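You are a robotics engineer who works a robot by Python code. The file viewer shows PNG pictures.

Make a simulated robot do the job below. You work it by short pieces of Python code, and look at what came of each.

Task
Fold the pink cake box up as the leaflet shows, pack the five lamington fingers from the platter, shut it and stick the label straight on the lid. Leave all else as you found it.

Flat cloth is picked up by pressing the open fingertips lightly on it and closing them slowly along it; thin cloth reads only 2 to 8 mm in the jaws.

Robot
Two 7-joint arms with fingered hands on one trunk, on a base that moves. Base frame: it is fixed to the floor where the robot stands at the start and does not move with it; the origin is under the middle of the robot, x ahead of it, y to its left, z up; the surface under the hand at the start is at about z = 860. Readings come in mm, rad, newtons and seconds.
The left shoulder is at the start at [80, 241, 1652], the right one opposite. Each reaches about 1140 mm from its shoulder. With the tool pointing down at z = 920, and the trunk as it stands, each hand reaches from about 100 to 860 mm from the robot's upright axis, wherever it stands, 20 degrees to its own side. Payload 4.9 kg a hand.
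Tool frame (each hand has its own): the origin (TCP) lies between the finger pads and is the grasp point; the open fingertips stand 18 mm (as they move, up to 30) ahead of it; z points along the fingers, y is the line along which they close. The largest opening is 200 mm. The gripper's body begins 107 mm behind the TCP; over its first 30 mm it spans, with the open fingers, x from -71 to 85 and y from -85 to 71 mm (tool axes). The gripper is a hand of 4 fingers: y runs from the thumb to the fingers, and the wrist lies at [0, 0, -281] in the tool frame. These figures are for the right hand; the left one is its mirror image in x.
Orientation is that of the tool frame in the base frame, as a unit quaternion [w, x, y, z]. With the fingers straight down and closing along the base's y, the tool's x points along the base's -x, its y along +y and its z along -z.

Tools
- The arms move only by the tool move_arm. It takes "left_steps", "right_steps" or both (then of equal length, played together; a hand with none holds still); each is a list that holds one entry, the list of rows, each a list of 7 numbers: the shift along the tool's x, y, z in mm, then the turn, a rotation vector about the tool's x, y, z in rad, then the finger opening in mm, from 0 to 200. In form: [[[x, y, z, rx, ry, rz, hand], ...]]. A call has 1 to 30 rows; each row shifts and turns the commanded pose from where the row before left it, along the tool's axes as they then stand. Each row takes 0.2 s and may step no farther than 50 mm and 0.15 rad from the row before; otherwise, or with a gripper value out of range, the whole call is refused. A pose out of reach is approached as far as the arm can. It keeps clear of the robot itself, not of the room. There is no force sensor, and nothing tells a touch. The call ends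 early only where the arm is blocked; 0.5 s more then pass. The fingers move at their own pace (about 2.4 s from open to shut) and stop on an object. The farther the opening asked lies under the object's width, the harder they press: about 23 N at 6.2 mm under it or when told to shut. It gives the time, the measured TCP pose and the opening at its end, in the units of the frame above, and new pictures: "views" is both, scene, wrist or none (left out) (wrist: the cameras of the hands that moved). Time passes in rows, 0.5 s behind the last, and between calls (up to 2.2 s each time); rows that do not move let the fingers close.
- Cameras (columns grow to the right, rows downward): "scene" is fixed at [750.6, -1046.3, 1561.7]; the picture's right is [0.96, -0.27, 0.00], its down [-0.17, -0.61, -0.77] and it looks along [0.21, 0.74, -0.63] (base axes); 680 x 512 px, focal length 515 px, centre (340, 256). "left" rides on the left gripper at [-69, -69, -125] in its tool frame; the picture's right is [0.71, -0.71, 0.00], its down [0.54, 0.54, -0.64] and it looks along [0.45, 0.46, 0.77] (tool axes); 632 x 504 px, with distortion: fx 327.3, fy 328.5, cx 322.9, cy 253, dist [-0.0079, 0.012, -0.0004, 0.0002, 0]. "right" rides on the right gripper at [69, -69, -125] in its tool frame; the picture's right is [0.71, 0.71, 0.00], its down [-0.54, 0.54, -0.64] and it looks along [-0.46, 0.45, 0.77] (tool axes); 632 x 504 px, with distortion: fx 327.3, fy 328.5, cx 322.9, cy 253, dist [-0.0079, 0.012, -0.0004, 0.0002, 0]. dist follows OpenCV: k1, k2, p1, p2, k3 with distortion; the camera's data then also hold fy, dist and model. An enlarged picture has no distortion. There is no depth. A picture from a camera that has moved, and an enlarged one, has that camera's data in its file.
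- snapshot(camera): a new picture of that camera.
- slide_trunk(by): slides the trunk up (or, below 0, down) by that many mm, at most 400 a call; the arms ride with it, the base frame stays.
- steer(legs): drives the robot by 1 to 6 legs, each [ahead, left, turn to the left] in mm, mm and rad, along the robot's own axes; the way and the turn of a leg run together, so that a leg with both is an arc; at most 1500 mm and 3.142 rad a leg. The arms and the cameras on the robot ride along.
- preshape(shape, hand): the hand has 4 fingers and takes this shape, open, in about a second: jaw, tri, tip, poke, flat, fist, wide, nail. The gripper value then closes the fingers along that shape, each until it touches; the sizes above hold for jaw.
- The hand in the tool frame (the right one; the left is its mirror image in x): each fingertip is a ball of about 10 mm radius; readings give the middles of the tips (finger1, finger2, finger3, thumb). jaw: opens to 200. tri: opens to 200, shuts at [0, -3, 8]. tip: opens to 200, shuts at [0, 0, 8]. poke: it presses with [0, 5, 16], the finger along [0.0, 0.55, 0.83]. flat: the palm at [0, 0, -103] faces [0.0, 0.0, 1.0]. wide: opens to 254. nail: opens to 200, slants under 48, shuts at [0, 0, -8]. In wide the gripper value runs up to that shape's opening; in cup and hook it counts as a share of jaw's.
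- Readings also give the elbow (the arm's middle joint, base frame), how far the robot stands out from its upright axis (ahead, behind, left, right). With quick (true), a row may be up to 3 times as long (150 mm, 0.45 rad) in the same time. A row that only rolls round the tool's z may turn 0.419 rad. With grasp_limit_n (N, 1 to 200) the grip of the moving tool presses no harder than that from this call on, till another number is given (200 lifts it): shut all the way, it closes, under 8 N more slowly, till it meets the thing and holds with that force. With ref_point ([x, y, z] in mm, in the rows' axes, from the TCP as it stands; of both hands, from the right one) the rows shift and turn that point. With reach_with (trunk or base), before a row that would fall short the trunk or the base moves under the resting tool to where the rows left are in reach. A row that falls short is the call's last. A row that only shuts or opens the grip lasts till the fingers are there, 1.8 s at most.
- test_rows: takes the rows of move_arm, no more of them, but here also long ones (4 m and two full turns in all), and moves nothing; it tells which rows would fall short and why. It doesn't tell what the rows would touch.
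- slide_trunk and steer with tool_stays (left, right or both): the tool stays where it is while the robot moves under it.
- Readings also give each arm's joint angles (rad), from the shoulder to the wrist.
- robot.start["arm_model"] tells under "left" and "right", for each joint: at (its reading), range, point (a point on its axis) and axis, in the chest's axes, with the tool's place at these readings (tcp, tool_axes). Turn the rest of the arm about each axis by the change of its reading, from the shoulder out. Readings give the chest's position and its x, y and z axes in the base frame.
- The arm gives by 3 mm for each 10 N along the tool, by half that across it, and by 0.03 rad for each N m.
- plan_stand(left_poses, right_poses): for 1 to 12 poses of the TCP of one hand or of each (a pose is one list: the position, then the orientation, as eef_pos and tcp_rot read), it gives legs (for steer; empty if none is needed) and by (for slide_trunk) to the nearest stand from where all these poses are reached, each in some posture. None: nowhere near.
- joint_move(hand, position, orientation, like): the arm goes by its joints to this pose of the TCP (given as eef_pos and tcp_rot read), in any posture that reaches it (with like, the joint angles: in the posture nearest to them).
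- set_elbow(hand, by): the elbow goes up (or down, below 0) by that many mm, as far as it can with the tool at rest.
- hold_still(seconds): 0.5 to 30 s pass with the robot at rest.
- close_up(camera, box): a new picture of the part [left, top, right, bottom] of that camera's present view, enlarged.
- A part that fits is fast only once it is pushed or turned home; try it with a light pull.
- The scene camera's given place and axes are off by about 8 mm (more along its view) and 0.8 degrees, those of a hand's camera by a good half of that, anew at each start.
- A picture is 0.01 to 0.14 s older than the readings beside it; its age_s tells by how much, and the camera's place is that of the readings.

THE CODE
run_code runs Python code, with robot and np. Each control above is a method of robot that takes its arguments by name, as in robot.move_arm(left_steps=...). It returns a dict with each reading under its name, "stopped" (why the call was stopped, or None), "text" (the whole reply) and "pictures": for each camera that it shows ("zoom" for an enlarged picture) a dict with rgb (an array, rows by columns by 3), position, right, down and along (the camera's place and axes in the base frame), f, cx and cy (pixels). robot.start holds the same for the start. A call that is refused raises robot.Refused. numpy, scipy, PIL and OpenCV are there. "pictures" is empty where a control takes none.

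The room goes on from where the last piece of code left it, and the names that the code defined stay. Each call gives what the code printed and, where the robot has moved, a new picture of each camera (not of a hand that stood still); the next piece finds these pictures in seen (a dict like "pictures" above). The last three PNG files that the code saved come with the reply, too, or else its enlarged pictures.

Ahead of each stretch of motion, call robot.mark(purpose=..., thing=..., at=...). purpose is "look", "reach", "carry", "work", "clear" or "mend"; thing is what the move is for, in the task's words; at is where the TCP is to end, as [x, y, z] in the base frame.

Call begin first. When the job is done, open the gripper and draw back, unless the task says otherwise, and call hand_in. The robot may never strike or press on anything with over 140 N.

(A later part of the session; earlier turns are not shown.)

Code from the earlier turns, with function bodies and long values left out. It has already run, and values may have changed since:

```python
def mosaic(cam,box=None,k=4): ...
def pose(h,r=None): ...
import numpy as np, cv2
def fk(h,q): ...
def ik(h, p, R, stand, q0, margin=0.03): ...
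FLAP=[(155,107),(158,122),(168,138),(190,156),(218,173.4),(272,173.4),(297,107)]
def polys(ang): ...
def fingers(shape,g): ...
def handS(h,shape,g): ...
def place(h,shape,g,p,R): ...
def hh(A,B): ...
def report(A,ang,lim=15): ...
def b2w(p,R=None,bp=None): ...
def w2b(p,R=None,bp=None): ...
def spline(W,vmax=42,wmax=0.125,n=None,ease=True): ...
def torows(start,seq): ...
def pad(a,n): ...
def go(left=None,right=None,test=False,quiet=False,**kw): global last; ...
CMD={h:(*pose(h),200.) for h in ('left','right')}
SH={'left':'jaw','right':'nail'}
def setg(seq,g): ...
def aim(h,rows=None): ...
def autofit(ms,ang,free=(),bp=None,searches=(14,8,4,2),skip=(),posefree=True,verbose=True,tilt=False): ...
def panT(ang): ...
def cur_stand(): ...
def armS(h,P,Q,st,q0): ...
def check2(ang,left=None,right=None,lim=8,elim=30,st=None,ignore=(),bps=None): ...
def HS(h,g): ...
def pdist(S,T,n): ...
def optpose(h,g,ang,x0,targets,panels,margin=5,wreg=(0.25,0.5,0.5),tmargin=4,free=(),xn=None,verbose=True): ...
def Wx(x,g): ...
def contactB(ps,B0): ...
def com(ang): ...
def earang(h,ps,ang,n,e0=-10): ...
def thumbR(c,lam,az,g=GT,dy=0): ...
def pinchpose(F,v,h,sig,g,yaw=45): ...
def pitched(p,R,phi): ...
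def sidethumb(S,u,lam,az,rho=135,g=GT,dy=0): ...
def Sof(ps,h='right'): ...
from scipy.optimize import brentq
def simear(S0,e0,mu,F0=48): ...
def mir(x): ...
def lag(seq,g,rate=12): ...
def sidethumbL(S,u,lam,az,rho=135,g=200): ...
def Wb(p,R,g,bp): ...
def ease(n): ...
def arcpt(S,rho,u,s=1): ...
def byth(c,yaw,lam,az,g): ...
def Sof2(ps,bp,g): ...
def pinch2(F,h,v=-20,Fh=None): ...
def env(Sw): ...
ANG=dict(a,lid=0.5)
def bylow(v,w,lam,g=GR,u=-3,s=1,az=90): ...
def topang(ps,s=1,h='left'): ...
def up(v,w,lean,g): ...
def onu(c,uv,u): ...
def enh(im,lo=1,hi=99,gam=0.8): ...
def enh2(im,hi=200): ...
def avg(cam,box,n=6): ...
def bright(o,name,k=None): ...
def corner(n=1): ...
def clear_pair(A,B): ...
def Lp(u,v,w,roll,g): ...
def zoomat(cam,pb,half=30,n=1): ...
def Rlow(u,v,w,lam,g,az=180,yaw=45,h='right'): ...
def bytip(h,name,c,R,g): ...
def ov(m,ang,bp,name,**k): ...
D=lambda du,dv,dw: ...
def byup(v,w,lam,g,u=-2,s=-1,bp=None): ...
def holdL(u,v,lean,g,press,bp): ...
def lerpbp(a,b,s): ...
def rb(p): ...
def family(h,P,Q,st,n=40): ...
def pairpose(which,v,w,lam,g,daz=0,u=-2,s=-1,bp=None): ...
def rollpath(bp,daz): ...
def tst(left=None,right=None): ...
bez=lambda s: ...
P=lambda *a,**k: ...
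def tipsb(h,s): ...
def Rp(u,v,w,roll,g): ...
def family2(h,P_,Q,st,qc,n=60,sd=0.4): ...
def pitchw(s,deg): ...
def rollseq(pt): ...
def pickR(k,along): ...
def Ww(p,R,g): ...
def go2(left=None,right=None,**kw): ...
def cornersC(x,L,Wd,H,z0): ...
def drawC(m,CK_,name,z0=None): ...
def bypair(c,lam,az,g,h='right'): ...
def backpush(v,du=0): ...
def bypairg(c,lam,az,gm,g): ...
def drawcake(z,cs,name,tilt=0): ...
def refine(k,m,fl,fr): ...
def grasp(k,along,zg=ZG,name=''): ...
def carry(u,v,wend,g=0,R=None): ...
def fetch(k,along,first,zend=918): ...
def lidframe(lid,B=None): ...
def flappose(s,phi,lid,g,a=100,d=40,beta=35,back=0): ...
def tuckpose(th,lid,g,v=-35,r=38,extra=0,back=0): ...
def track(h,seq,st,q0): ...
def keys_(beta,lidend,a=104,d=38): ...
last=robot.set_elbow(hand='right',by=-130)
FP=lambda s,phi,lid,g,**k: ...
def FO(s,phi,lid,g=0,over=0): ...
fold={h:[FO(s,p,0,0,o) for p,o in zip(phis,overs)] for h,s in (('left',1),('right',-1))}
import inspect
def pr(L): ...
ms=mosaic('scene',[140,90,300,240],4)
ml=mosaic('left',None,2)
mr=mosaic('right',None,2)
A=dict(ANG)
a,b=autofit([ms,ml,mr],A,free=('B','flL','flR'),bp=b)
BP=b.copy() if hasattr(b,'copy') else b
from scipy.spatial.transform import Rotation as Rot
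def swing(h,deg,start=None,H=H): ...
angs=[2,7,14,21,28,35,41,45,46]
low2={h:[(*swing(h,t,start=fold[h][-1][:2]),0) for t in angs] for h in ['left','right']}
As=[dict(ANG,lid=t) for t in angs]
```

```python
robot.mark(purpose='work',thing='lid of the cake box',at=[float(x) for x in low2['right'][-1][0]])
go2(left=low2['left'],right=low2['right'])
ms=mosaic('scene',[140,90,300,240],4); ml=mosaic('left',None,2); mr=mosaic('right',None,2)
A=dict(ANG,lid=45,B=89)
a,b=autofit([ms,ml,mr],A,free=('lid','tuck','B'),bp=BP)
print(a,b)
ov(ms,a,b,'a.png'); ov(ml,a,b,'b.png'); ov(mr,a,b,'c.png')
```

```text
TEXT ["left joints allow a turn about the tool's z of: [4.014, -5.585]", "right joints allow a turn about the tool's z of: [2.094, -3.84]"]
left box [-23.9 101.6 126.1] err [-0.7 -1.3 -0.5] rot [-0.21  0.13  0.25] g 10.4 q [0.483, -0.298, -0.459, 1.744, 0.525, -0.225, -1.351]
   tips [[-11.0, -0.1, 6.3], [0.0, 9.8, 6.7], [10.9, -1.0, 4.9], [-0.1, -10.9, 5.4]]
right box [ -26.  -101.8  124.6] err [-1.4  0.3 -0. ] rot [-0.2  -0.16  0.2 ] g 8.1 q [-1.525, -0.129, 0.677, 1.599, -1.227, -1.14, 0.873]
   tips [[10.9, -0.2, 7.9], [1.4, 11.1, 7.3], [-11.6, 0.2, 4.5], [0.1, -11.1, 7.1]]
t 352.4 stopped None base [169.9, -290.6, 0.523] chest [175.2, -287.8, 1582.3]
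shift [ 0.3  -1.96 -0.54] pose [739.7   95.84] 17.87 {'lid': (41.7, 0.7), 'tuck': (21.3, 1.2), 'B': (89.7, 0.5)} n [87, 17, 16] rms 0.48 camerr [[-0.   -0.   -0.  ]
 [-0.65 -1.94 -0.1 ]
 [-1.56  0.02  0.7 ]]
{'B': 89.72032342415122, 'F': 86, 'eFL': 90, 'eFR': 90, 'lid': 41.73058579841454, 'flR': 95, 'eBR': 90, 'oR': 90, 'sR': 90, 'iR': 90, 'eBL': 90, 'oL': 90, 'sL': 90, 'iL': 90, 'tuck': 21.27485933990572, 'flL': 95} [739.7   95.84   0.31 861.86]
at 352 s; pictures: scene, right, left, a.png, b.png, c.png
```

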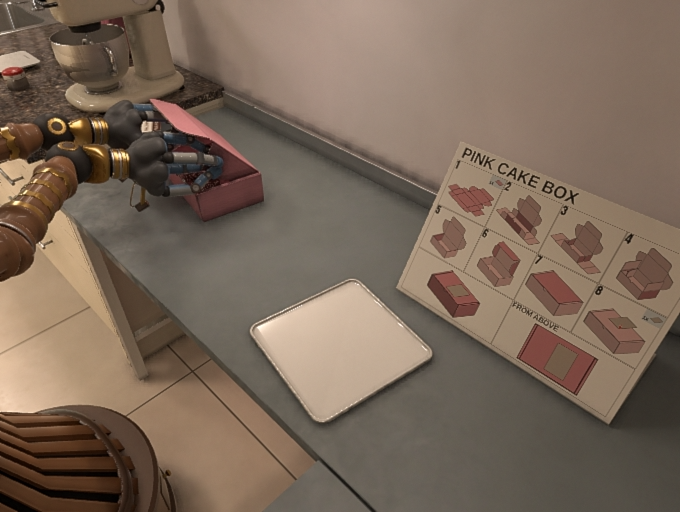

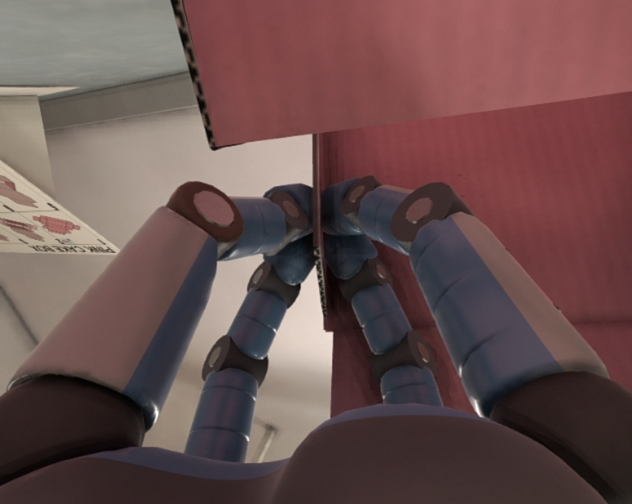

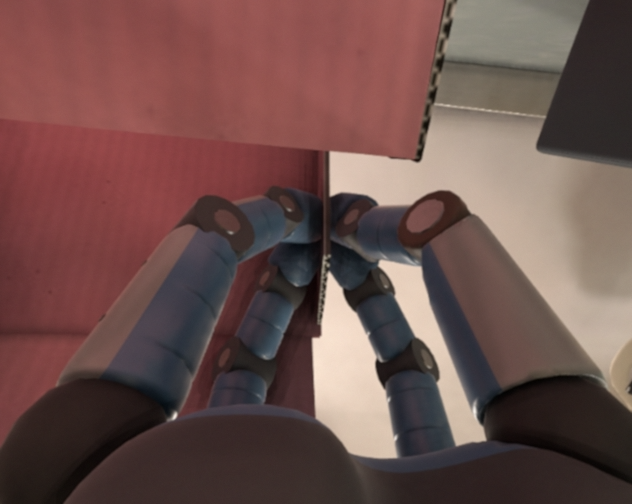

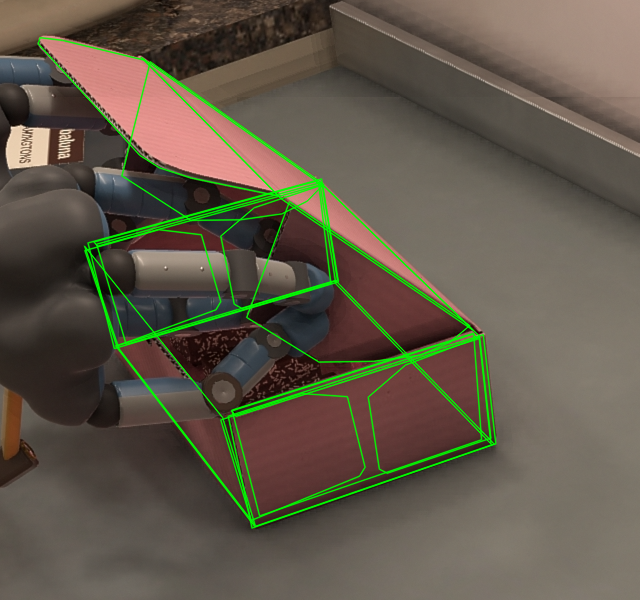

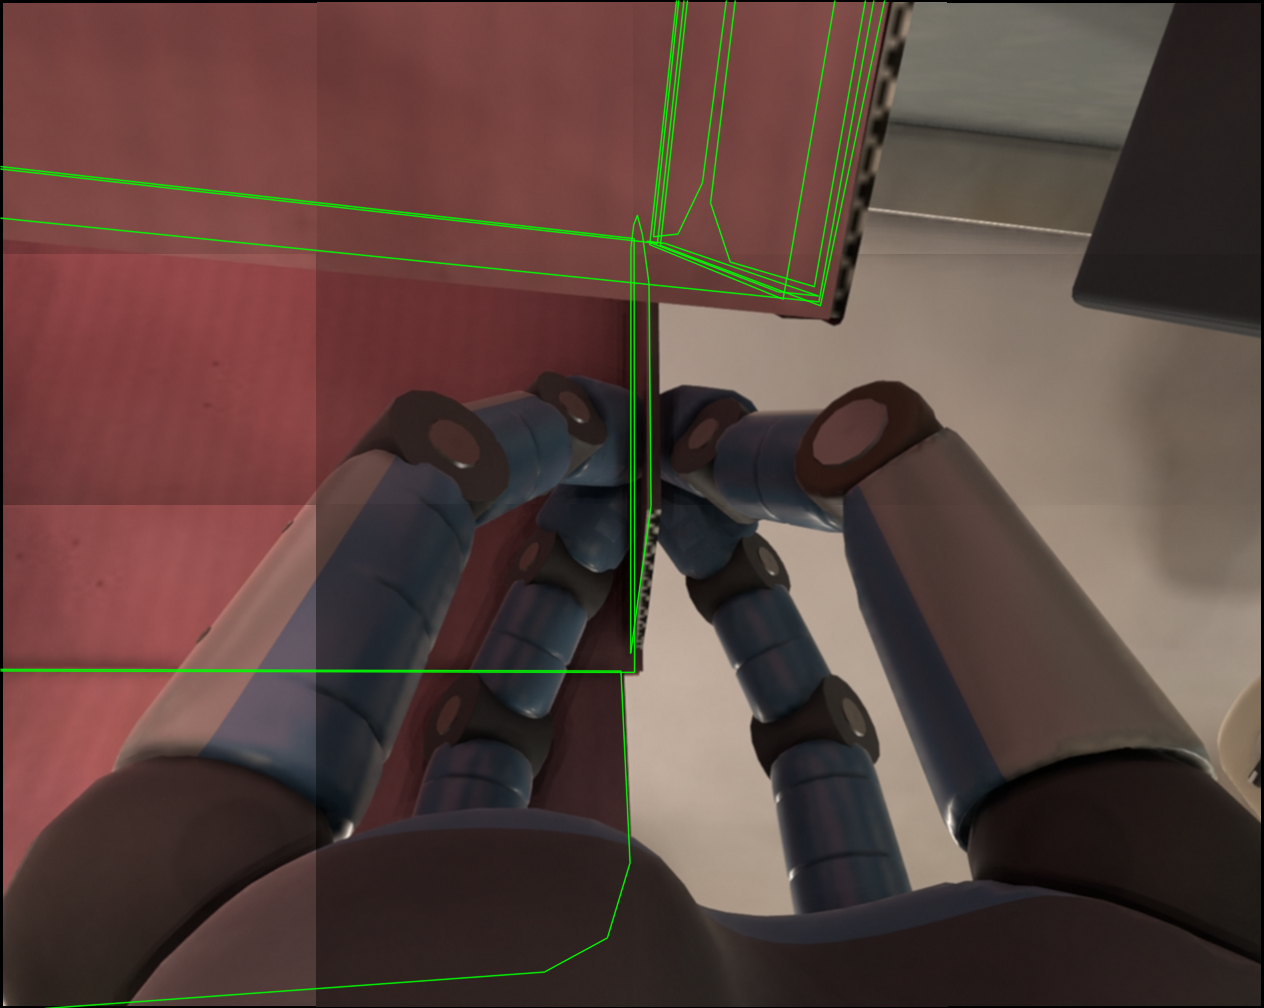

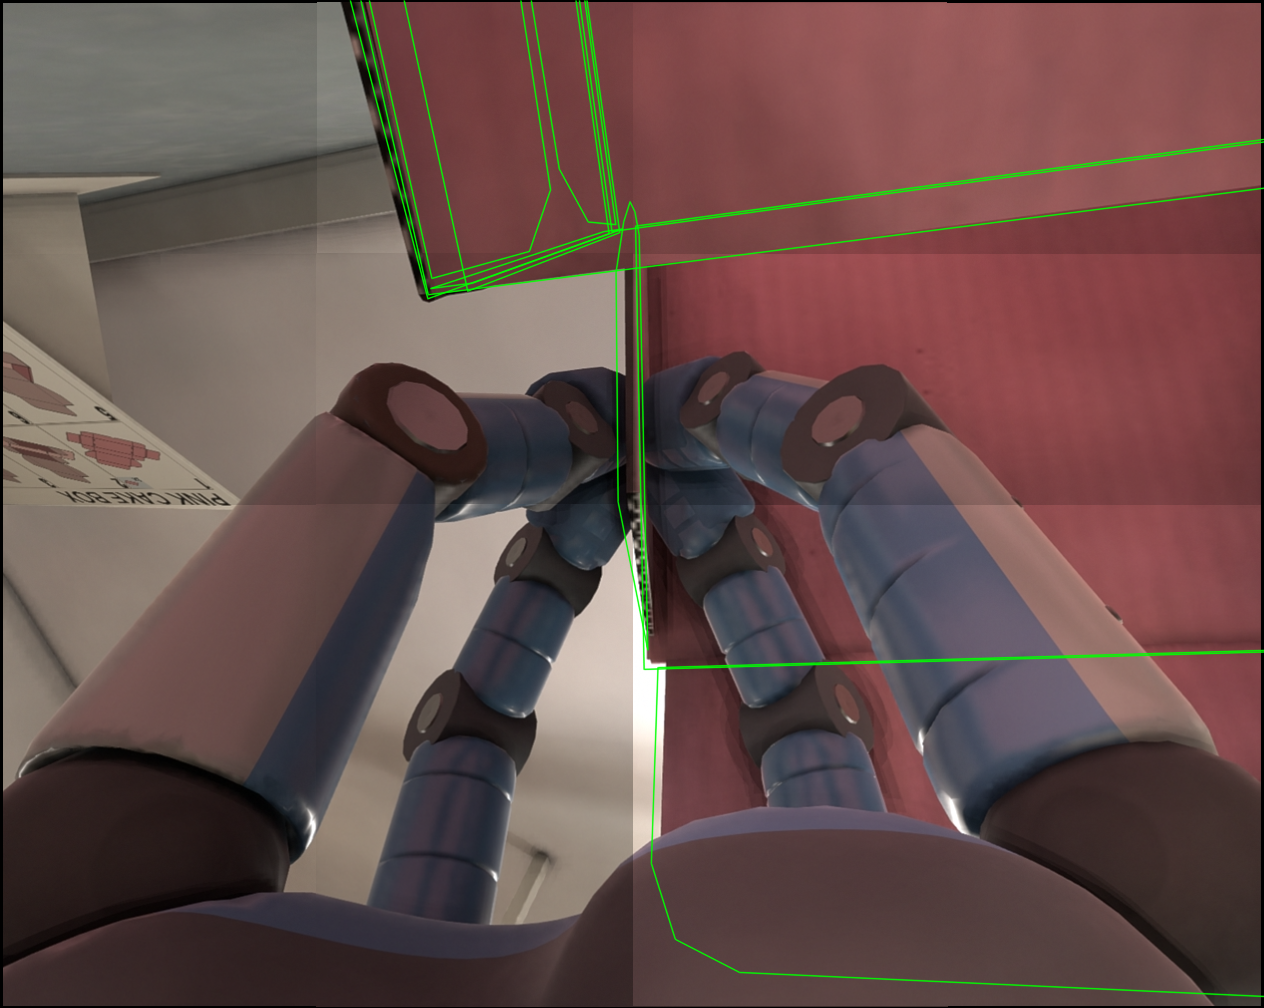

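```python
BP=b; ANG.update(B=89.7,lid=41.7,tuck=21.5)
z=zoomat('scene',[20,-110,90],30,3); bright(z,'a.png')
for h in ['left','right']:
    p,R=pose(h); pb=w2b(p); H,A_,N_,e_=lidframe(ANG['lid']); print(h,'a,d',(pb-H)@A_,(pb-H)@N_,e_)
print(H,A_,N_)
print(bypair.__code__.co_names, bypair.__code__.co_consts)
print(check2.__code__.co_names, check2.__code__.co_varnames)
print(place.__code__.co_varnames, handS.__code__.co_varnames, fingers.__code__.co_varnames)
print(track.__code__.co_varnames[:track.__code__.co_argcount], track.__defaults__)
print(FLAP)
```

```text
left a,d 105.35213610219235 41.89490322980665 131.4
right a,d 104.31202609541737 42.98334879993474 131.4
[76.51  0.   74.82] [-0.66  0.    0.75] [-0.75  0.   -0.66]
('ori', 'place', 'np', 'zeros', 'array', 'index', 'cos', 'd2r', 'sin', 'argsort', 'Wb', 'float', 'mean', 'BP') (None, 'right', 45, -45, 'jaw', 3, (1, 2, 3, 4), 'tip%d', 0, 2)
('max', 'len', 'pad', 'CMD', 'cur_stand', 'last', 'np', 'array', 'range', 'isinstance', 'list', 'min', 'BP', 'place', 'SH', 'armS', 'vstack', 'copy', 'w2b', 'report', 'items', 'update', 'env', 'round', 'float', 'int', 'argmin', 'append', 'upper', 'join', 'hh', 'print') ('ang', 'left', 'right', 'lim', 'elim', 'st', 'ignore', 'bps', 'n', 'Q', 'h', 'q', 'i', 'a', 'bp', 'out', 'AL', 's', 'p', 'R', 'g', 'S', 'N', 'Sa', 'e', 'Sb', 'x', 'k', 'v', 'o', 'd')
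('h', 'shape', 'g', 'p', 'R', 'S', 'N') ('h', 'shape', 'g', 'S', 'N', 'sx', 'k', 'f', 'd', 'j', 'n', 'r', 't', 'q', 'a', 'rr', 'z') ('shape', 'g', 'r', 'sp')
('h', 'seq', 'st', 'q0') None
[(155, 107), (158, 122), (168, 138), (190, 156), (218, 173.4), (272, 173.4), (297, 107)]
at 352 s; pictures: a.png
```

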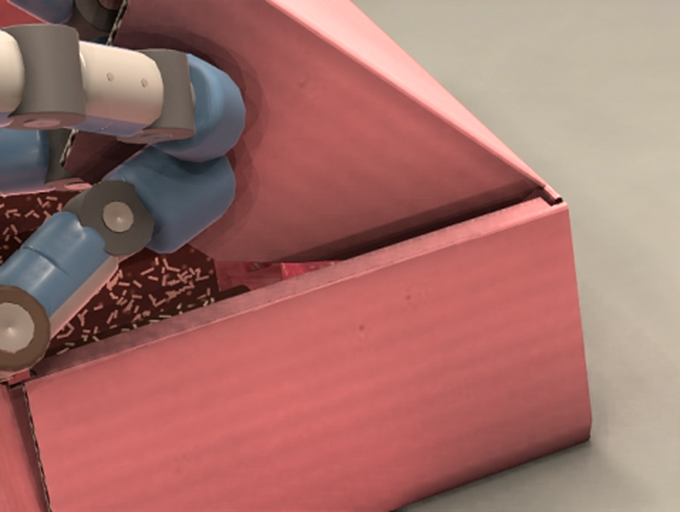

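```python
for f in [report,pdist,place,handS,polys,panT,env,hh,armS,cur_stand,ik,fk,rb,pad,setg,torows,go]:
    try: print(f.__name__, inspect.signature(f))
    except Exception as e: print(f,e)
print(CMD.keys(), SH)
for g in [0,30,70,110,140,200]:
    S,N=handS('right','jaw',g)
    print(g,[(n,np.round(s,1).tolist()) for s,n in zip(S,N) if n.startswith('f2') or n=='tip2'])
S,N=handS('right','jaw',70); print([(n,np.round(s,0).tolist()) for s,n in zip(S,N) if not n.startswith('f') and not n.startswith('tip')])
p,R=pose('right'); S,N=place('right','jaw',8,*w2b(p,R)); print(report(S,N,ANG))
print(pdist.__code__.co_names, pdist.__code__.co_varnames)
```

```text
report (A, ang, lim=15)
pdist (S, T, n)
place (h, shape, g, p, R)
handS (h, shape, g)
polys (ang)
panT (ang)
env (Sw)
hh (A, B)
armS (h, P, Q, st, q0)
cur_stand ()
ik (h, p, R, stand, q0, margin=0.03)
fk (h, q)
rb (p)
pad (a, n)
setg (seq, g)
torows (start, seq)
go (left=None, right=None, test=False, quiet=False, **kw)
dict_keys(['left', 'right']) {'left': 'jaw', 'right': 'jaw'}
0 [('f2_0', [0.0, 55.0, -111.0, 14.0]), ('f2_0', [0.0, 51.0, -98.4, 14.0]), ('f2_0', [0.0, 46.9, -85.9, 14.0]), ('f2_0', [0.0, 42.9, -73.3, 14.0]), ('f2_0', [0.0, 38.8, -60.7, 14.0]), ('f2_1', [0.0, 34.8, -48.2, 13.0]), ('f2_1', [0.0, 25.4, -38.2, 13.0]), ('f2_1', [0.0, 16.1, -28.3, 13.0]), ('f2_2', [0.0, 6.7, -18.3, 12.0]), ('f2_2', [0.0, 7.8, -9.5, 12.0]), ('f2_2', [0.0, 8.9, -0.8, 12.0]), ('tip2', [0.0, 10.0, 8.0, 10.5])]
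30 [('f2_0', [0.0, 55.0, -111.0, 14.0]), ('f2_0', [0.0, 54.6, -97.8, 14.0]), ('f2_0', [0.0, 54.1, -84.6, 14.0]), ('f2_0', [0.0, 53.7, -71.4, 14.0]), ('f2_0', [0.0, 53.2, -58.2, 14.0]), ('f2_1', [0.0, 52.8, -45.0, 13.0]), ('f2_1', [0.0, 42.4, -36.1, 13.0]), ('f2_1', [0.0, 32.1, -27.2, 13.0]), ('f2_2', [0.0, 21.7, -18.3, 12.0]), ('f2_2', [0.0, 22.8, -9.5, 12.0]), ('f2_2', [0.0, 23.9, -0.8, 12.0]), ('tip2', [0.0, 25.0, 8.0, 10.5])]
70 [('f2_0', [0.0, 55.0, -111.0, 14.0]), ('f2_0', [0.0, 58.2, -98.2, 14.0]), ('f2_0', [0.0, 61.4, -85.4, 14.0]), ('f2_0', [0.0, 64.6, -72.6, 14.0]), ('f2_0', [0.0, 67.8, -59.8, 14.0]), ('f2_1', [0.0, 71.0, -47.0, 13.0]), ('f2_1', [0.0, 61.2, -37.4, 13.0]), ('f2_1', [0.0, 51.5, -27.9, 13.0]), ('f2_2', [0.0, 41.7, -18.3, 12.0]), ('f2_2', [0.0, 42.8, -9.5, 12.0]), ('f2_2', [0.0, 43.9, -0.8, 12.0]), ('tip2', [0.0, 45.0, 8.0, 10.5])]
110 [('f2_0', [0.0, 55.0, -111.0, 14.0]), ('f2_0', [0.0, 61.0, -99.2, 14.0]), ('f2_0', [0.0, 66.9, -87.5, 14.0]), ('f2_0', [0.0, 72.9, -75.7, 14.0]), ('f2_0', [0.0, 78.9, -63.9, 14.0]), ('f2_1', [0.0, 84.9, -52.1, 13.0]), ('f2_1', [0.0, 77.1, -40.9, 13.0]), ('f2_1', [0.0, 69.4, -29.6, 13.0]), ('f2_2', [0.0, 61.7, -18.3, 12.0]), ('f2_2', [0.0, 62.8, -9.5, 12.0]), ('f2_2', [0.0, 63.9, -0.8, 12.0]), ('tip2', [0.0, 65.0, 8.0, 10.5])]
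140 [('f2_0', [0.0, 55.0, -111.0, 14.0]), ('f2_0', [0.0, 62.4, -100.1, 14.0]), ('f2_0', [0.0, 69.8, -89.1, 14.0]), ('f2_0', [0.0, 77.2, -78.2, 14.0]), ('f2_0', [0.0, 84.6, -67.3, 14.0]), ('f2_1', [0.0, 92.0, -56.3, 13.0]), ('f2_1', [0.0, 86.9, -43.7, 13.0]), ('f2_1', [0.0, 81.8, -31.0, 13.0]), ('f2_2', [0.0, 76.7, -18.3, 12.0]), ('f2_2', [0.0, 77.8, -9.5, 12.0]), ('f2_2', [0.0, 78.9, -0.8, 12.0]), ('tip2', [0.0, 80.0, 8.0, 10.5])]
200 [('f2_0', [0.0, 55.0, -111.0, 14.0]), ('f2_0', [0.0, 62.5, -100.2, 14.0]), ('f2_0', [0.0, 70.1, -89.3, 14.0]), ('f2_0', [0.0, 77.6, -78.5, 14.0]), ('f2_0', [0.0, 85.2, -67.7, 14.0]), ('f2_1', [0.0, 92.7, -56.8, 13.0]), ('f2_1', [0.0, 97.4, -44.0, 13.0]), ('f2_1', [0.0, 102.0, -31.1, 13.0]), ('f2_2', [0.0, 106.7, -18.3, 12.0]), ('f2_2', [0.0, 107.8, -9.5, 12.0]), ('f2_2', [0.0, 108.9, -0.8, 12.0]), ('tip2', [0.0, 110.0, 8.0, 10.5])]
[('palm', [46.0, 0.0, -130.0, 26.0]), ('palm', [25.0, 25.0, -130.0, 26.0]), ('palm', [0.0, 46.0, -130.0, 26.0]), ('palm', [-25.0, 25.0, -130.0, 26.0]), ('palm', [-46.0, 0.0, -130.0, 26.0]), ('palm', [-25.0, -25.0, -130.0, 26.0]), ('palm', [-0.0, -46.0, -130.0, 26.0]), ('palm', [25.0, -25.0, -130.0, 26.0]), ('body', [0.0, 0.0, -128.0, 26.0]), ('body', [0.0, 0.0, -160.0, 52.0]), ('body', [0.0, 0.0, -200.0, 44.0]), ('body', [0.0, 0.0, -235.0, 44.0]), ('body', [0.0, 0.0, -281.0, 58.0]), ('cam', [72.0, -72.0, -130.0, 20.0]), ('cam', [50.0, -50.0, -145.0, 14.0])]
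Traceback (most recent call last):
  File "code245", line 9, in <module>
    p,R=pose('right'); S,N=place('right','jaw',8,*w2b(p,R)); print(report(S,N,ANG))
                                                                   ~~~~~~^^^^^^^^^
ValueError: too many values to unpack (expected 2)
at 352 s; pictures: none, as the robot has not moved
```

```python
def rep(h,p,R,g,ang,lim=20,bp=None):
    return report(place(h,'jaw',g,*w2b(p,R,bp)),ang,lim)
for h in ['left','right']:
    p,R=pose(h); s=1 if h=='left' else -1
    print(h,rep(h,p,R,9,ANG))
    A=dict(ANG,flL=87,flR=87)
    for g,dv,dw in [(24,5,0),(28,6,0),(28,6,3),(34,6,3)]:
        print('  ',g,dv,dw,rep(h,p+D(0,s*dv,dw),R,g,A))
    for bk in [20,40,60,80,100,130]:
        print('  back',bk,rep(h,p+D(0,s*6,2)-bk*R[:,2],R,28,A))
print(D(1,0,0), CMD['right'])
```

```text
left {'lid': (15.4, 'tip2'), 'tuck': (16.4, 'f2_0'), 'flL': (-6.3, 'f4_2'), 'oL': (19.6, 'f4_1')}
   24 5 0 {'F': (18.6, 'f4_1'), 'lid': (10.1, 'tip2'), 'tuck': (9.9, 'f2_1'), 'flL': (-5.4, 'f4_2'), 'oL': (16.7, 'f4_1'), 'sL': (17.5, 'f4_1')}
   28 6 0 {'F': (18.6, 'f4_1'), 'lid': (8.7, 'tip2'), 'tuck': (8.2, 'f2_1'), 'flL': (-3.3, 'f4_2'), 'oL': (16.7, 'f4_1'), 'sL': (17.5, 'f4_1')}
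   28 6 3 {'lid': (6.7, 'tip2'), 'tuck': (5.5, 'f2_1'), 'flL': (-3.2, 'f4_2'), 'oL': (19.2, 'f4_1'), 'sL': (19.9, 'f4_1')}
   34 6 3 {'lid': (4.6, 'tip2'), 'tuck': (3.1, 'f2_1'), 'flL': (-1.5, 'f4_2'), 'oL': (18.4, 'f4_1'), 'sL': (19.3, 'f4_1')}
  back 20 {'lid': (18.2, 'tip2'), 'tuck': (10.3, 'f2_1'), 'flL': (-2.1, 'f4_2')}
  back 40 {'tuck': (14.3, 'f2_1'), 'flL': (2.8, 'tip4')}
  back 60 {'flL': (18.9, 'tip4')}
  back 80 {}
  back 100 {}
  back 130 {}
right {'F': (18.2, 'f4_1'), 'lid': (16.5, 'tip2'), 'tuck': (17.9, 'f2_0'), 'flR': (-9.3, 'f4_2'), 'oR': (17.2, 'f4_1'), 'sR': (17.8, 'f4_1'), 'iR': (18.9, 'f4_1')}
   24 5 0 {'F': (15.1, 'f4_1'), 'lid': (11.2, 'tip2'), 'tuck': (11.3, 'f2_1'), 'eFR': (17.1, 'f4_1'), 'flR': (-8.6, 'f4_2'), 'oR': (13.4, 'f4_1'), 'sR': (14.2, 'f4_1'), 'iR': (17.7, 'f4_1')}
   28 6 0 {'F': (15.1, 'f4_1'), 'lid': (9.8, 'tip2'), 'tuck': (9.6, 'f2_1'), 'eFR': (17.0, 'f4_1'), 'flR': (-6.4, 'f4_2'), 'oR': (13.2, 'f4_1'), 'sR': (14.1, 'f4_1'), 'iR': (18.0, 'f4_1')}
   28 6 3 {'F': (17.5, 'f4_1'), 'lid': (7.8, 'tip2'), 'tuck': (6.9, 'f2_1'), 'eFR': (19.4, 'f4_1'), 'flR': (-6.4, 'f4_2'), 'oR': (15.7, 'f4_1'), 'sR': (16.5, 'f4_1')}
   34 6 3 {'F': (16.7, 'f4_1'), 'lid': (5.7, 'tip2'), 'tuck': (4.5, 'f2_1'), 'eFR': (18.6, 'f4_1'), 'flR': (-4.6, 'f4_2'), 'oR': (14.9, 'f4_1'), 'sR': (15.8, 'f4_1'), 'iR': (19.7, 'f4_1')}
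  back 20 {'lid': (19.3, 'tip2'), 'tuck': (11.8, 'f2_1'), 'flR': (-5.0, 'f4_2')}
  back 40 {'tuck': (15.8, 'f2_1'), 'flR': (1.1, 'tip4')}
  back 60 {'flR': (18.1, 'tip4')}
  back 80 {}
  back 100 {}
  back 130 {}
[0.95 0.31 0.  ] (array([748.29,  -7.31, 986.53]), array([[-0.33,  0.08,  0.94],
       [ 0.74,  0.64,  0.21],
       [-0.58,  0.77, -0.27]]), 0)
at 352 s; pictures: none, as the robot has not moved
```

```python
def Rcam(h,z,c):
    z=np.array(z,float); z/=np.linalg.norm(z); c=np.array(c,float); c-=z*(c@z); c/=np.linalg.norm(c); e=np.cross(z,c)
    if h=='right': x=(c+e)/2**.5; y=(-c+e)/2**.5
    else: x=(-c+e)/2**.5; y=(-c-e)/2**.5
    return np.c_[x,y,z]
def Rpitch(h,pit,side=0,yaw=0):
    # pit: 0 = pointing along +u, 90 = down; camera below/front. side>0: body leans to +v
    t=np.radians(pit); z=np.array([np.cos(t),0,-np.sin(t)]); c=np.array([-np.sin(t),0,-np.cos(t)])
    R=Rcam(h,z,c)
    return Rot.from_rotvec([0,0,np.radians(yaw)]).as_matrix()@Rot.from_rotvec([-np.radians(side),0,0]).as_matrix()@R
OFF=11.5
def Qs(e,th,r,s,B=None,off2=OFF,off1=OFF):
    B=ANG['B'] if B is None else B
    H,A_,N_,_=lidframe(180-e-B,B)
    t=np.radians(th); T=np.cos(t)*A_+np.sin(t)*N_; NT=np.sin(t)*A_-np.cos(t)*N_
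    Q2=H+149.75*A_+r*T+off2*NT
    a2=(Q2-H)@A_; d2=(Q2-H)@N_
    a1=a2-np.sqrt(s*s-(d2+off1)**2)
    return H+a1*A_-off1*N_,Q2,a1
def vp(Q1,Q2,v,g):
    c=(Q2-Q1)/np.linalg.norm(Q2-Q1); z=np.array([-c[2],0,c[0]]); 
    if z[2]>0: z=-z
    R=Rcam('right',z,c); p=(Q1+Q2)/2-8*z; p[1]=v
    return Wb(p,R,g,BP)
GV=84; SV=(GV/2+10)*2**.5
for e,th,r in [(48.6,21.5,58),(46,40,55),(44,60,50),(42,85,44),(41,108,38),(25,108,38),(19,108,38)]:
    Q1,Q2,a1=Qs(e,th,r,SV); w=vp(Q1,Q2,0,GV); z=w2b(w[0],w[1])[1][:,2]
    A=dict(ANG,lid=180-e-ANG['B'],tuck=th,flL=88,flR=88)
    print(e,th,r,np.round(Q1[[0,2]]),np.round(Q2[[0,2]]),'a1',round(a1),'pitch',round(np.degrees(np.arctan2(-z[2],z[0]))),rep('right',*w,A,8))
print(w2b(*pose('right'))[1].round(2)); print(Rpitch('right',16).round(2)); print(Rpitch('left',90,20).round(2))
```

```text
48.6 21.5 58 [ -6. 186.] [-69. 224.] a1 138 pitch 121 {'lid': (0.5, 'tip2'), 'tuck': (0.6, 'tip1')}
46 40 55 [-10. 181.] [-81. 200.] a1 136 pitch 105 {'lid': (0.5, 'tip2'), 'tuck': (0.7, 'tip1')}
44 60 50 [ -9. 173.] [-82. 176.] a1 130 pitch 92 {'lid': (0.5, 'tip2'), 'tuck': (0.7, 'tip1')}
42 85 44 [ -2. 161.] [-75. 153.] a1 115 pitch 84 {'lid': (0.5, 'tip2'), 'tuck': (0.5, 'tip1')}
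41 108 38 [ 11. 147.] [-62. 143.] a1 96 pitch 87 {'lid': (0.5, 'tip2'), 'tuck': (0.3, 'tip1')}
25 108 38 [ -6. 126.] [-75. 102.] a1 96 pitch 71 {'lid': (0.6, 'tip2'), 'tuck': (0.1, 'tip1')}
19 108 38 [-11. 117.] [-77.  86.] a1 96 pitch 65 {'F': (1.0, 'tip1'), 'lid': (0.7, 'tip2'), 'tuck': (0.0, 'tip1')}
[[-0.09  0.26  0.96]
 [ 0.8   0.59 -0.08]
 [-0.59  0.76 -0.27]]
[[-0.19  0.19  0.96]
 [ 0.71  0.71  0.  ]
 [-0.68  0.68 -0.28]]
[[ 0.71  0.71  0.  ]
 [ 0.66 -0.66 -0.34]
 [-0.24  0.24 -0.94]]
at 352 s; pictures: none, as the robot has not moved
```

```python
pR_,RR_=CMD['right'][:2]; pbR,RbR=w2b(pR_,RR_); print(pbR)
VV=-5
Q1,Q2,_=Qs(48.6,21.5,58,SV,off1=OFF+1.5,off2=OFF+1.0); V0=vp(Q1,Q2,VV,GV); pV,RV=w2b(V0[0],V0[1]); print(pV)
wps=[(pR_,RR_,32),
 Wb(pbR+np.array([-22,-6.5,4]),Rpitch('right',16),32,BP),
 Wb(pbR+np.array([-62,-10,15]),Rpitch('right',18),36,BP),
 Wb([-128,-112,180],Rpitch('right',42),50,BP),
 Wb([-128,-85,245],Rpitch('right',78),70,BP),
 Wb([-70,-30,256],Rpitch('right',108),GV,BP),
 Wb(pV-16*RV[:,2],RV,GV,BP),
 V0]
seqR=spline(wps,40,0.125)
print(len(seqR)); pr(seqR)
A=dict(ANG,flR=88)
print(tst(right=[(pR_,RR_,32)]+seqR))
check2(A,right=[(pR_,RR_,32)]+seqR,lim=12)
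```

```text
[ -23.48 -100.81  124.67]
[-32.75  -5.   212.82]
21
[ -26.1 -102.7  125. ] z [ 0.96 -0.06 -0.27] y [0.25 0.62 0.74] 32.0
[ -38.7 -105.9  127.3] z [ 0.96 -0.02 -0.27] y [0.21 0.68 0.7 ] 32.0
[ -67.9 -109.7  133.9] z [ 0.96 -0.   -0.29] y [0.21 0.71 0.68] 34.187610462711525
[ -93.7 -111.2  144.3] z [ 0.93 -0.   -0.36] y [0.25 0.71 0.66] 37.70251929080324
[-108.8 -111.9  154.6] z [ 0.89  0.   -0.46] y [0.32 0.71 0.63] 41.37524444652924
[-120.  -112.4  165.3] z [ 0.83 -0.   -0.55] y [0.39 0.71 0.59] 45.047969602255236
[-126.8 -112.2  176.2] z [ 0.77  0.   -0.64] y [0.45 0.71 0.54] 48.720694757981235
[-129.4 -111.   187.7] z [ 0.69 -0.   -0.72] y [0.51 0.71 0.49] 52.27944753686403
[-130.9 -108.1  201. ] z [ 0.61 -0.   -0.79] y [0.56 0.71 0.43] 55.77728101850784
[-131.4 -103.7  214.8] z [ 0.52 -0.   -0.85] y [0.6  0.71 0.37] 59.27511450015165
[-131.   -98.2  227.7] z [ 0.42 -0.   -0.91] y [0.64 0.71 0.3 ] 62.77294798179546
[-129.9  -92.   238.2] z [ 0.32  0.   -0.95] y [0.67 0.71 0.23] 66.27078146343928
[-128.1  -85.4  244.7] z [ 0.22  0.   -0.98] y [0.69 0.71 0.15] 69.76861494508307
[-123.3  -77.3  248.4] z [ 0.11  0.   -0.99] y [0.7  0.71 0.08] 72.74381667845059
[-113.2  -66.4  251.5] z [-0.  0. -1.] y [ 0.71  0.71 -0.  ] 75.68199680303138
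[-99.4 -53.8 254. ] z [-0.11  0.   -0.99] y [ 0.7   0.71 -0.08] 78.62017692761219
[-83.6 -40.6 255.6] z [-0.22  0.   -0.98] y [ 0.69  0.71 -0.16] 81.55835705219297
[-66.8 -27.7 255.7] z [-0.33  0.   -0.95] y [ 0.67  0.71 -0.23] 84.0
[-38.5 -12.  243.8] z [-0.43 -0.   -0.9 ] y [ 0.64  0.71 -0.3 ] 84.0
[-24.6  -5.  226.5] z [-0.51  0.   -0.86] y [ 0.61  0.71 -0.36] 84.0
[-32.8  -5.  212.8] z [-0.51  0.   -0.86] y [ 0.61  0.71 -0.36] 84.0
every row is in reach
0 R F:11.3/f4_1 lid:7.3/tip2 tuck:7.1/f2_1 flR:-9.2/f4_2 oR:9.6/f4_1 sR:10.5/f4_1
1 R lid:9.8/tip2 tuck:9.4/f2_1 flR:-5.9/f4_2
2 R flR:0.9/f4_2
9 R tuck:10.0/tip2
10 R tuck:7.7/tip2
11 R tuck:10.6/tip2
21 R lid:2.0/tip3 tuck:1.6/tip1
rows 22
at 352 s; pictures: scene
```

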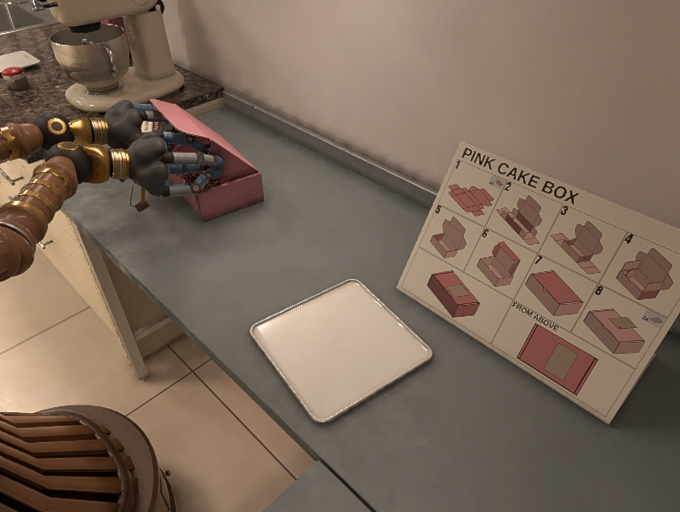

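```python
wps=[(pR_,RR_,32),
 Wb(pbR+np.array([-10,-8,1.5]),Rpitch('right',16),32,BP),
 Wb(pbR+np.array([-62,-10,15]),Rpitch('right',18),36,BP),
 Wb([-133,-116,180],Rpitch('right',42),50,BP),
 Wb([-134,-88,247],Rpitch('right',78),70,BP),
 Wb([-72,-30,256],Rpitch('right',108),GV,BP),
 Wb(pV-16*RV[:,2],RV,GV,BP),
 V0]
seqR=spline(wps,40,0.125)
pr(seqR[:5])
check2(dict(ANG,flR=88),left=[CMD['left']],right=[(pR_,RR_,32)]+seqR,lim=12,ignore=('flL',))
stages=[(48.6,21.5,58),(46,40,55),(44,60,50),(42,85,44),(40,108,38),(30,108,38),(22,108,38)]
keysV=[vp(*Qs(e,th,r,SV)[:2],VV,GV) for e,th,r in stages]
print(tst(right=seqR+keysV[1:]))
print(track('right',seqR+keysV[1:],cur_stand(),np.array(last['right_joints']) if 'right_joints' in last else None) if False else [k for k in last.keys()])
```

```text
[ -24.7 -102.6  124.8] z [ 0.96 -0.06 -0.27] y [0.25 0.62 0.74] 32.0
[ -30.4 -107.   125.7] z [ 0.96 -0.02 -0.27] y [0.21 0.68 0.7 ] 32.0
[ -54.3 -110.5  130.6] z [ 0.96 -0.   -0.29] y [0.21 0.71 0.68] 33.79997192953418
[ -88.9 -111.1  141.4] z [ 0.94 -0.   -0.33] y [0.23 0.71 0.67] 36.649015328647685
[-106.8 -113.2  151.6] z [ 0.9   0.   -0.43] y [0.3  0.71 0.64] 40.3863726292912
0 L flL:-8.9/f2_2 | R F:11.3/f4_1 lid:7.3/tip2 tuck:7.1/f2_1 flR:-9.2/f4_2 oR:9.6/f4_1 sR:10.5/f4_1
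1 L flL:-8.9/f2_2 | R lid:8.9/tip2 tuck:9.1/f2_1 flR:-6.2/f4_2
2 L flL:-8.9/f2_2 | R flR:0.8/f4_2
3 L flL:-8.9/f2_2 | R flR:5.3/tip2
4 L flL:-8.9/f2_2
5 L flL:-8.9/f2_2
6 L flL:-8.9/f2_2
7 L flL:-8.9/f2_2
8 L flL:-8.9/f2_2
9 L flL:-8.9/f2_2
10 L flL:-8.9/f2_2
11 L flL:-8.9/f2_2
12 L flL:-8.9/f2_2
13 L flL:-8.9/f2_2
14 L flL:-8.9/f2_2
15 L flL:-8.9/f2_2
16 L flL:-8.9/f2_2
17 L flL:-8.9/f2_2
18 L flL:-8.9/f2_2
19 L flL:-8.9/f2_2
20 L flL:-8.9/f2_2
21 L flL:-8.9/f2_2 | R lid:2.0/tip3 tuck:1.6/tip1
rows 22
every row is in reach
['stopped', 'text', 't', 'left_eef_pos', 'left_tcp_rot', 'left_grip_width', 'left_shape', 'left_fingertips', 'left_joint angles', 'left_elbow', 'right_eef_pos', 'right_tcp_rot', 'right_grip_width', 'right_shape', 'right_fingertips', 'right_joint angles', 'right_elbow', "left joints allow a turn about the tool's z of", "right joints allow a turn about the tool's z of", 'trunk travel left (down, up)', 'robot x, y, heading', 'stands out', 'chest position', 'chest axes', 'pictures']
at 352 s; pictures: scene
```

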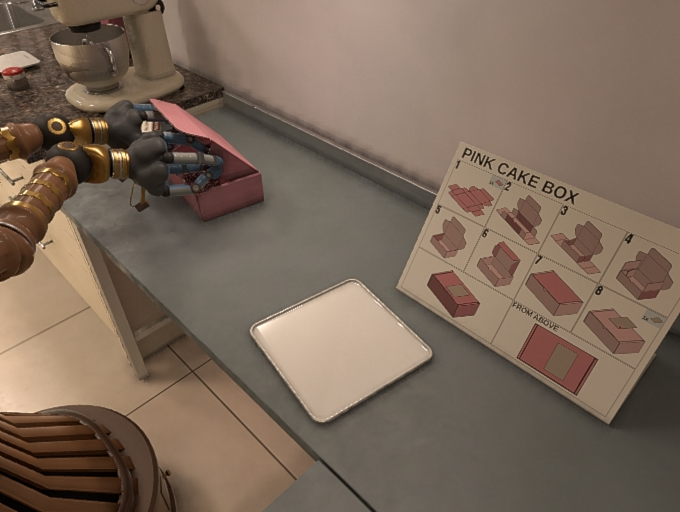

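```python
def brace(pit,side,g,v,w,ang,clr=0.0):
    R=Rpitch('left',pit,side)
    def f(u):
        r=report(place('left','jaw',g,np.array([u,v,w]),R),ang,200)
        return min(x[0] for x in r.values())-clr
    u=brentq(f,85+(g/2+10)*.5,260)
    return Wb([u,v,w],R,g,BP)
A=dict(ANG,flL=88,flR=88)
for pit,side,g,v,w in [(90,0,110,10,55),(90,15,110,20,60),(90,20,80,20,62),(80,20,80,20,62),(90,30,0,0,66),(90,25,50,10,64),(75,30,0,0,66)]:
    Bz=brace(pit,side,g,v,w,A)
    print((pit,side,g,v,w),w2b(Bz[0]).round(0),rep('left',*Bz,A,10),'rb',np.round(rb(Bz[0])))
    SL=place('left','jaw',g,Bz[0],Bz[1]); print('   hh',[hh(SL,place('right','jaw',GV,k[0],k[1])) for k in keysV[:2]], env(SL[0]))
    mid=[Wb([-130,150,170],Rpitch('left',35),40,BP),Wb([0,230,220],Rpitch('left',80,20),g,BP),Wb([140,120,180],Rpitch('left',pit,side),g,BP)]
    print('   ',tst(left=[CMD['left']]*3+mid+[Bz]*4,right=[wps[3],wps[5],V0]+[V0]*4+[keysV[2],keysV[4],keysV[6]]))
```

```text
2, 316.25, 326.44]), 'platter': array([453.86, 445.83, 438.05, 430.52, 423.26, 417.29, 415.06, 413.26, 412.9 , 406.74, 400.68, 396.23, 455.76, 447.63, 439.73, 432.08, 424.7 ,
       418.59, 416.02, 413.87, 413.15, 407.04, 401.03, 396.63, 507.83, 496.82, 485.91, 475.12, 464.44, 454.9 , 442.99, 431.18, 420.49, 415.69,
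       411.03, 408.  , 506.12, 495.2 , 484.39, 473.69, 463.12, 453.69, 442.08, 430.6 , 420.23, 415.39, 410.69, 407.61, 504.29, 482.8 , 461.88,
       457.9 , 460.35, 481.17, 502.88, 504.99, 479.2 , 477.73, 517.45, 546.03, 570.59, 494.57, 507.38]), 'disp': array([215.41, 214.95, 215.24, 216.29, 218.09, 221.62, 222.81, 224.77, 228.49, 232.32, 236.19, 241.6 , 257.87, 254.58, 251.9 , 249.86, 248.47,
       248.74, 242.82, 237.5 , 233.83, 238.42, 243.03, 249.16, 204.45, 204.79, 205.92, 207.83, 210.51, 214.91, 217.95, 221.74, 227.16, 230.62,
       234.08, 239.06, 148.6 , 153.78, 159.82, 166.61, 174.09, 183.18, 195.57, 208.1 , 221.68, 224.32, 226.98, 231.18, 191.29, 215.45, 236.91,
       220.11, 200.54, 170.46, 145.51, 164.6 , 191.07, 168.51, 187.06, 201.32, 211.88, 152.22, 168.53])}
    every row is in reach
(90, 25, 50, 10, 64) [128.  10.  64.] {'B': (0.6, 'f4_1'), 'lid': (-0.0, 'f4_1')} rb [814.  33. 926.]
   hh [(11.3, 'cam', 'f2_1'), (16.1, 'cam', 'f2_1')] {'leaflet': array([544.67, 538.21, 531.78, 525.36, 518.96, 513.58, 514.21, 515.12, 517.31, 513.17, 509.04, 506.42, 527.02, 520.63, 514.3 , 508.04, 501.83,
       496.7 , 500.81, 504.93, 510.05, 505.9 , 501.78, 499.2 , 597.45, 593.24, 589.1 , 585.03, 581.03, 578.11, 568.78, 559.48, 551.21, 548.59,
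       546.01, 544.97, 611.82, 607.39, 603.  , 598.63, 594.3 , 590.99, 579.4 , 567.9 , 557.48, 554.81, 552.15, 551.02, 588.05, 558.13, 529.62,
       533.52, 544.81, 573.6 , 600.92, 596.96, 564.24, 551.8 , 577.07, 592.44, 599.62, 599.02, 602.08]), 'splash': array([239.42, 235.66, 232.39, 229.63, 227.41, 226.73, 216.12, 205.83, 196.93, 197.16, 197.68, 199.99, 178.39, 170.9 , 163.83, 157.23, 151.16,
       146.68, 147.76, 149.89, 154.01, 152.38, 151.09, 151.65, 146.67, 139.25, 132.5 , 126.5 , 121.37, 118.2 , 125.67, 133.51, 142.65, 141.51,
       140.81, 142.02, 211.73, 208.36, 205.65, 203.63, 202.3 , 202.69, 196.8 , 191.  , 186.3 , 186.89, 187.83, 190.6 , 151.93, 162.99, 179.13,
       204.03, 227.96, 218.4 , 203.41, 175.44, 188.6 , 179.54, 211.81, 235.21, 254.26, 280.69, 265.43]), 'wall': array([223.39, 225.68, 227.96, 230.24, 232.52, 235.8 , 228.16, 220.52, 213.88, 215.49, 217.1 , 220.21, 147.06, 147.28, 147.49, 147.71, 147.92,
       149.14, 155.72, 162.31, 169.89, 169.97, 170.06, 171.64, 133.52, 133.37, 133.22, 133.07, 132.92, 133.76, 142.87, 151.98, 162.09, 161.9 ,
       161.71, 163.02, 209.85, 211.77, 213.68, 215.6 , 217.51, 220.43, 215.31, 210.19, 206.08, 207.42, 208.76, 211.6 , 127.34, 129.59, 138.66,
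       171.18, 202.5 , 200.24, 191.17, 158.65, 165.08, 136.48, 141.23, 138.39, 120.66, 270.84, 245.09]), 'granite': array([376.26, 378.21, 380.57, 383.34, 386.52, 391.09, 387.71, 384.63, 382.84, 386.17, 389.65, 394.79, 390.27, 392.76, 395.66, 398.96, 402.65,
       407.73, 401.69, 395.9 , 391.39, 395.03, 398.83, 404.28, 314.11, 314.89, 316.19, 318.01, 320.34, 324.17, 332.3 , 340.53, 349.87, 352.41,
       355.15, 359.58, 300.  , 300.19, 300.94, 302.22, 304.03, 307.36, 318.21, 329.19, 341.28, 343.51, 345.94, 350.07, 305.83, 338.42, 369.79,
       367.45, 358.29, 325.67, 294.28, 296.63, 332.11, 306.35, 318.61, 325.85, 326.  , 320.09, 331.64]), 'platter': array([452.9 , 442.84, 432.94, 423.21, 413.66, 405.32, 404.89, 404.91, 406.37, 400.68, 395.11, 391.15, 457.15, 447.29, 437.61, 428.1 , 418.79,
       410.69, 409.39, 408.53, 409.1 , 403.55, 398.11, 394.3 , 513.62, 506.31, 499.23, 492.4 , 485.82, 480.51, 468.6 , 456.79, 446.08, 442.23,
       438.51, 436.44, 509.84, 502.36, 495.13, 488.13, 481.39, 475.91, 464.66, 453.55, 443.57, 439.6 , 435.78, 433.59, 508.48, 485.31, 462.36,
       457.21, 458.94, 481.7 , 505.36, 508.51, 480.84, 477.64, 515.4 , 542.45, 565.2 , 493.28, 506.16]), 'disp': array([221.69, 222.04, 223.12, 224.92, 227.44, 231.64, 231.01, 231.15, 233.05, 236.39, 239.79, 244.72, 267.12, 268.54, 270.56, 273.18, 276.37,
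       281.12, 273.05, 265.42, 259.26, 263.13, 267.05, 272.48, 215.89, 216.08, 217.03, 218.73, 221.15, 225.28, 225.65, 226.69, 229.39, 232.04,
       234.7 , 238.87, 157.37, 155.77, 155.18, 155.63, 157.09, 160.55, 173.2 , 185.85, 199.51, 201.43, 203.38, 206.86, 203.85, 226.99, 247.36,
       229.45, 208.71, 179.6 , 156.18, 176.54, 201.46, 181.17, 202.04, 217.83, 229.79, 157.41, 177.14])}
    every row is in reach
(75, 30, 0, 0, 66) [168.   0.  66.] {'lid': (0.0, 'cam')} rb [851.  15. 928.]
   hh [(26.2, 'cam', 'tip2'), (26.6, 'cam', 'tip2')] {'leaflet': array([534.48, 529.55, 524.8 , 520.24, 515.87, 512.7 , 513.18, 513.97, 516.08, 511.32, 506.6 , 503.41, 528.55, 524.84, 521.2 , 517.63, 514.13,
       511.71, 512.86, 514.03, 516.21, 511.55, 506.95, 503.91, 596.36, 587.89, 579.45, 571.05, 562.69, 555.36, 544.78, 534.21, 524.64, 521.4 ,
       518.23, 516.63, 599.31, 590.09, 580.97, 571.95, 563.05, 555.27, 544.54, 533.94, 524.47, 521.12, 517.81, 516.05, 588.1 , 559.8 , 532.  ,
       531.4 , 537.62, 564.78, 591.59, 592.35, 560.64, 551.74, 581.79, 601.64, 614.44, 579.42, 589.5 ]), 'splash': array([224.44, 214.28, 204.36, 194.72, 185.39, 177.42, 165.52, 153.88, 143.58, 141.68, 140.1 , 140.34, 175.58, 166.84, 158.57, 150.85, 143.76,
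       138.39, 135.72, 134.28, 135.09, 131.6 , 128.38, 126.95, 139.39, 134.29, 129.67, 125.59, 122.09, 120.23, 123.51, 127.27, 132.47, 128.78,
       125.45, 123.99, 195.38, 188.19, 181.2 , 174.43, 167.91, 162.65, 155.1 , 147.58, 141.08, 139.02, 137.35, 137.58, 146.8 , 160.14, 177.42,
       196.95, 216.39, 205.6 , 190.36, 165.62, 179.74, 174.72, 210.62, 236.16, 256.87, 262.92, 251.58]), 'wall': array([212.78, 207.5 , 202.22, 196.93, 191.65, 187.37, 178.22, 169.08, 160.93, 160.41, 159.88, 160.85, 137.12, 137.4 , 137.68, 137.96, 138.24,
       139.52, 143.25, 146.98, 151.72, 149.68, 147.63, 147.09, 124.18, 125.41, 126.64, 127.87, 129.11, 131.34, 137.27, 143.21, 150.14, 147.84,
       145.54, 144.74, 199.84, 195.51, 191.18, 186.85, 182.52, 179.19, 172.24, 165.3 , 159.36, 158.57, 157.78, 158.5 , 122.49, 124.53, 133.31,
       165.53, 196.59, 194.56, 185.77, 153.56, 159.22, 138.38, 152.83, 158.47, 151.89, 264.59, 242.75]), 'granite': array([380.85, 381.51, 382.53, 383.92, 385.67, 388.78, 387.12, 385.7 , 385.54, 390.09, 394.77, 401.1 , 391.03, 390.5 , 390.4 , 390.73, 391.48,
       393.67, 390.47, 387.68, 386.31, 390.94, 395.69, 402.07, 315.67, 321.18, 327.1 , 333.41, 340.1 , 348.15, 357.55, 367.11, 377.83, 381.15,
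       384.63, 389.76, 306.16, 312.85, 319.88, 327.21, 334.84, 343.74, 354.46, 365.24, 377.08, 380.33, 383.75, 388.83, 305.14, 337.36, 368.66,
       367.48, 359.61, 327.52, 296.43, 297.36, 332.74, 302.18, 308.39, 310.45, 304.18, 324.98, 332.01]), 'platter': array([442.36, 435.58, 429.1 , 422.91, 417.05, 412.51, 412.68, 413.28, 415.33, 409.52, 403.82, 399.74, 463.73, 455.7 , 447.91, 440.37, 433.09,
       427.09, 423.38, 420.07, 418.16, 412.87, 407.69, 404.14, 515.01, 504.13, 493.35, 482.69, 472.15, 462.74, 449.92, 437.14, 425.41, 421.4 ,
       417.53, 415.31, 495.8 , 485.96, 476.28, 466.77, 457.43, 449.29, 439.84, 430.62, 422.62, 418.12, 413.75, 411.02, 509.07, 488.57, 467.07,
       455.29, 449.84, 470.29, 493.24, 502.62, 476.81, 473.91, 512.02, 539.34, 562.42, 468.35, 488.04]), 'disp': array([228.73, 230.81, 233.57, 237.01, 241.08, 246.75, 249.95, 253.8 , 259.27, 264.02, 268.79, 275.07, 273.56, 272.28, 271.6 , 271.54, 272.09,
       274.24, 270.07, 266.51, 264.58, 270.14, 275.72, 282.79, 223.69, 226.19, 229.37, 233.22, 237.71, 243.79, 247.81, 252.48, 258.68, 263.26,
       267.85, 273.93, 166.9 , 174.85, 183.37, 192.37, 201.81, 212.63, 225.82, 239.02, 253.22, 256.93, 260.66, 265.88, 206.53, 229.47, 249.64,
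       231.65, 210.84, 181.99, 158.9 , 179.28, 204.46, 175.44, 185.95, 193.71, 196.95, 159.49, 174.44])}
    every row is in reach
at 352 s; pictures: scene
```

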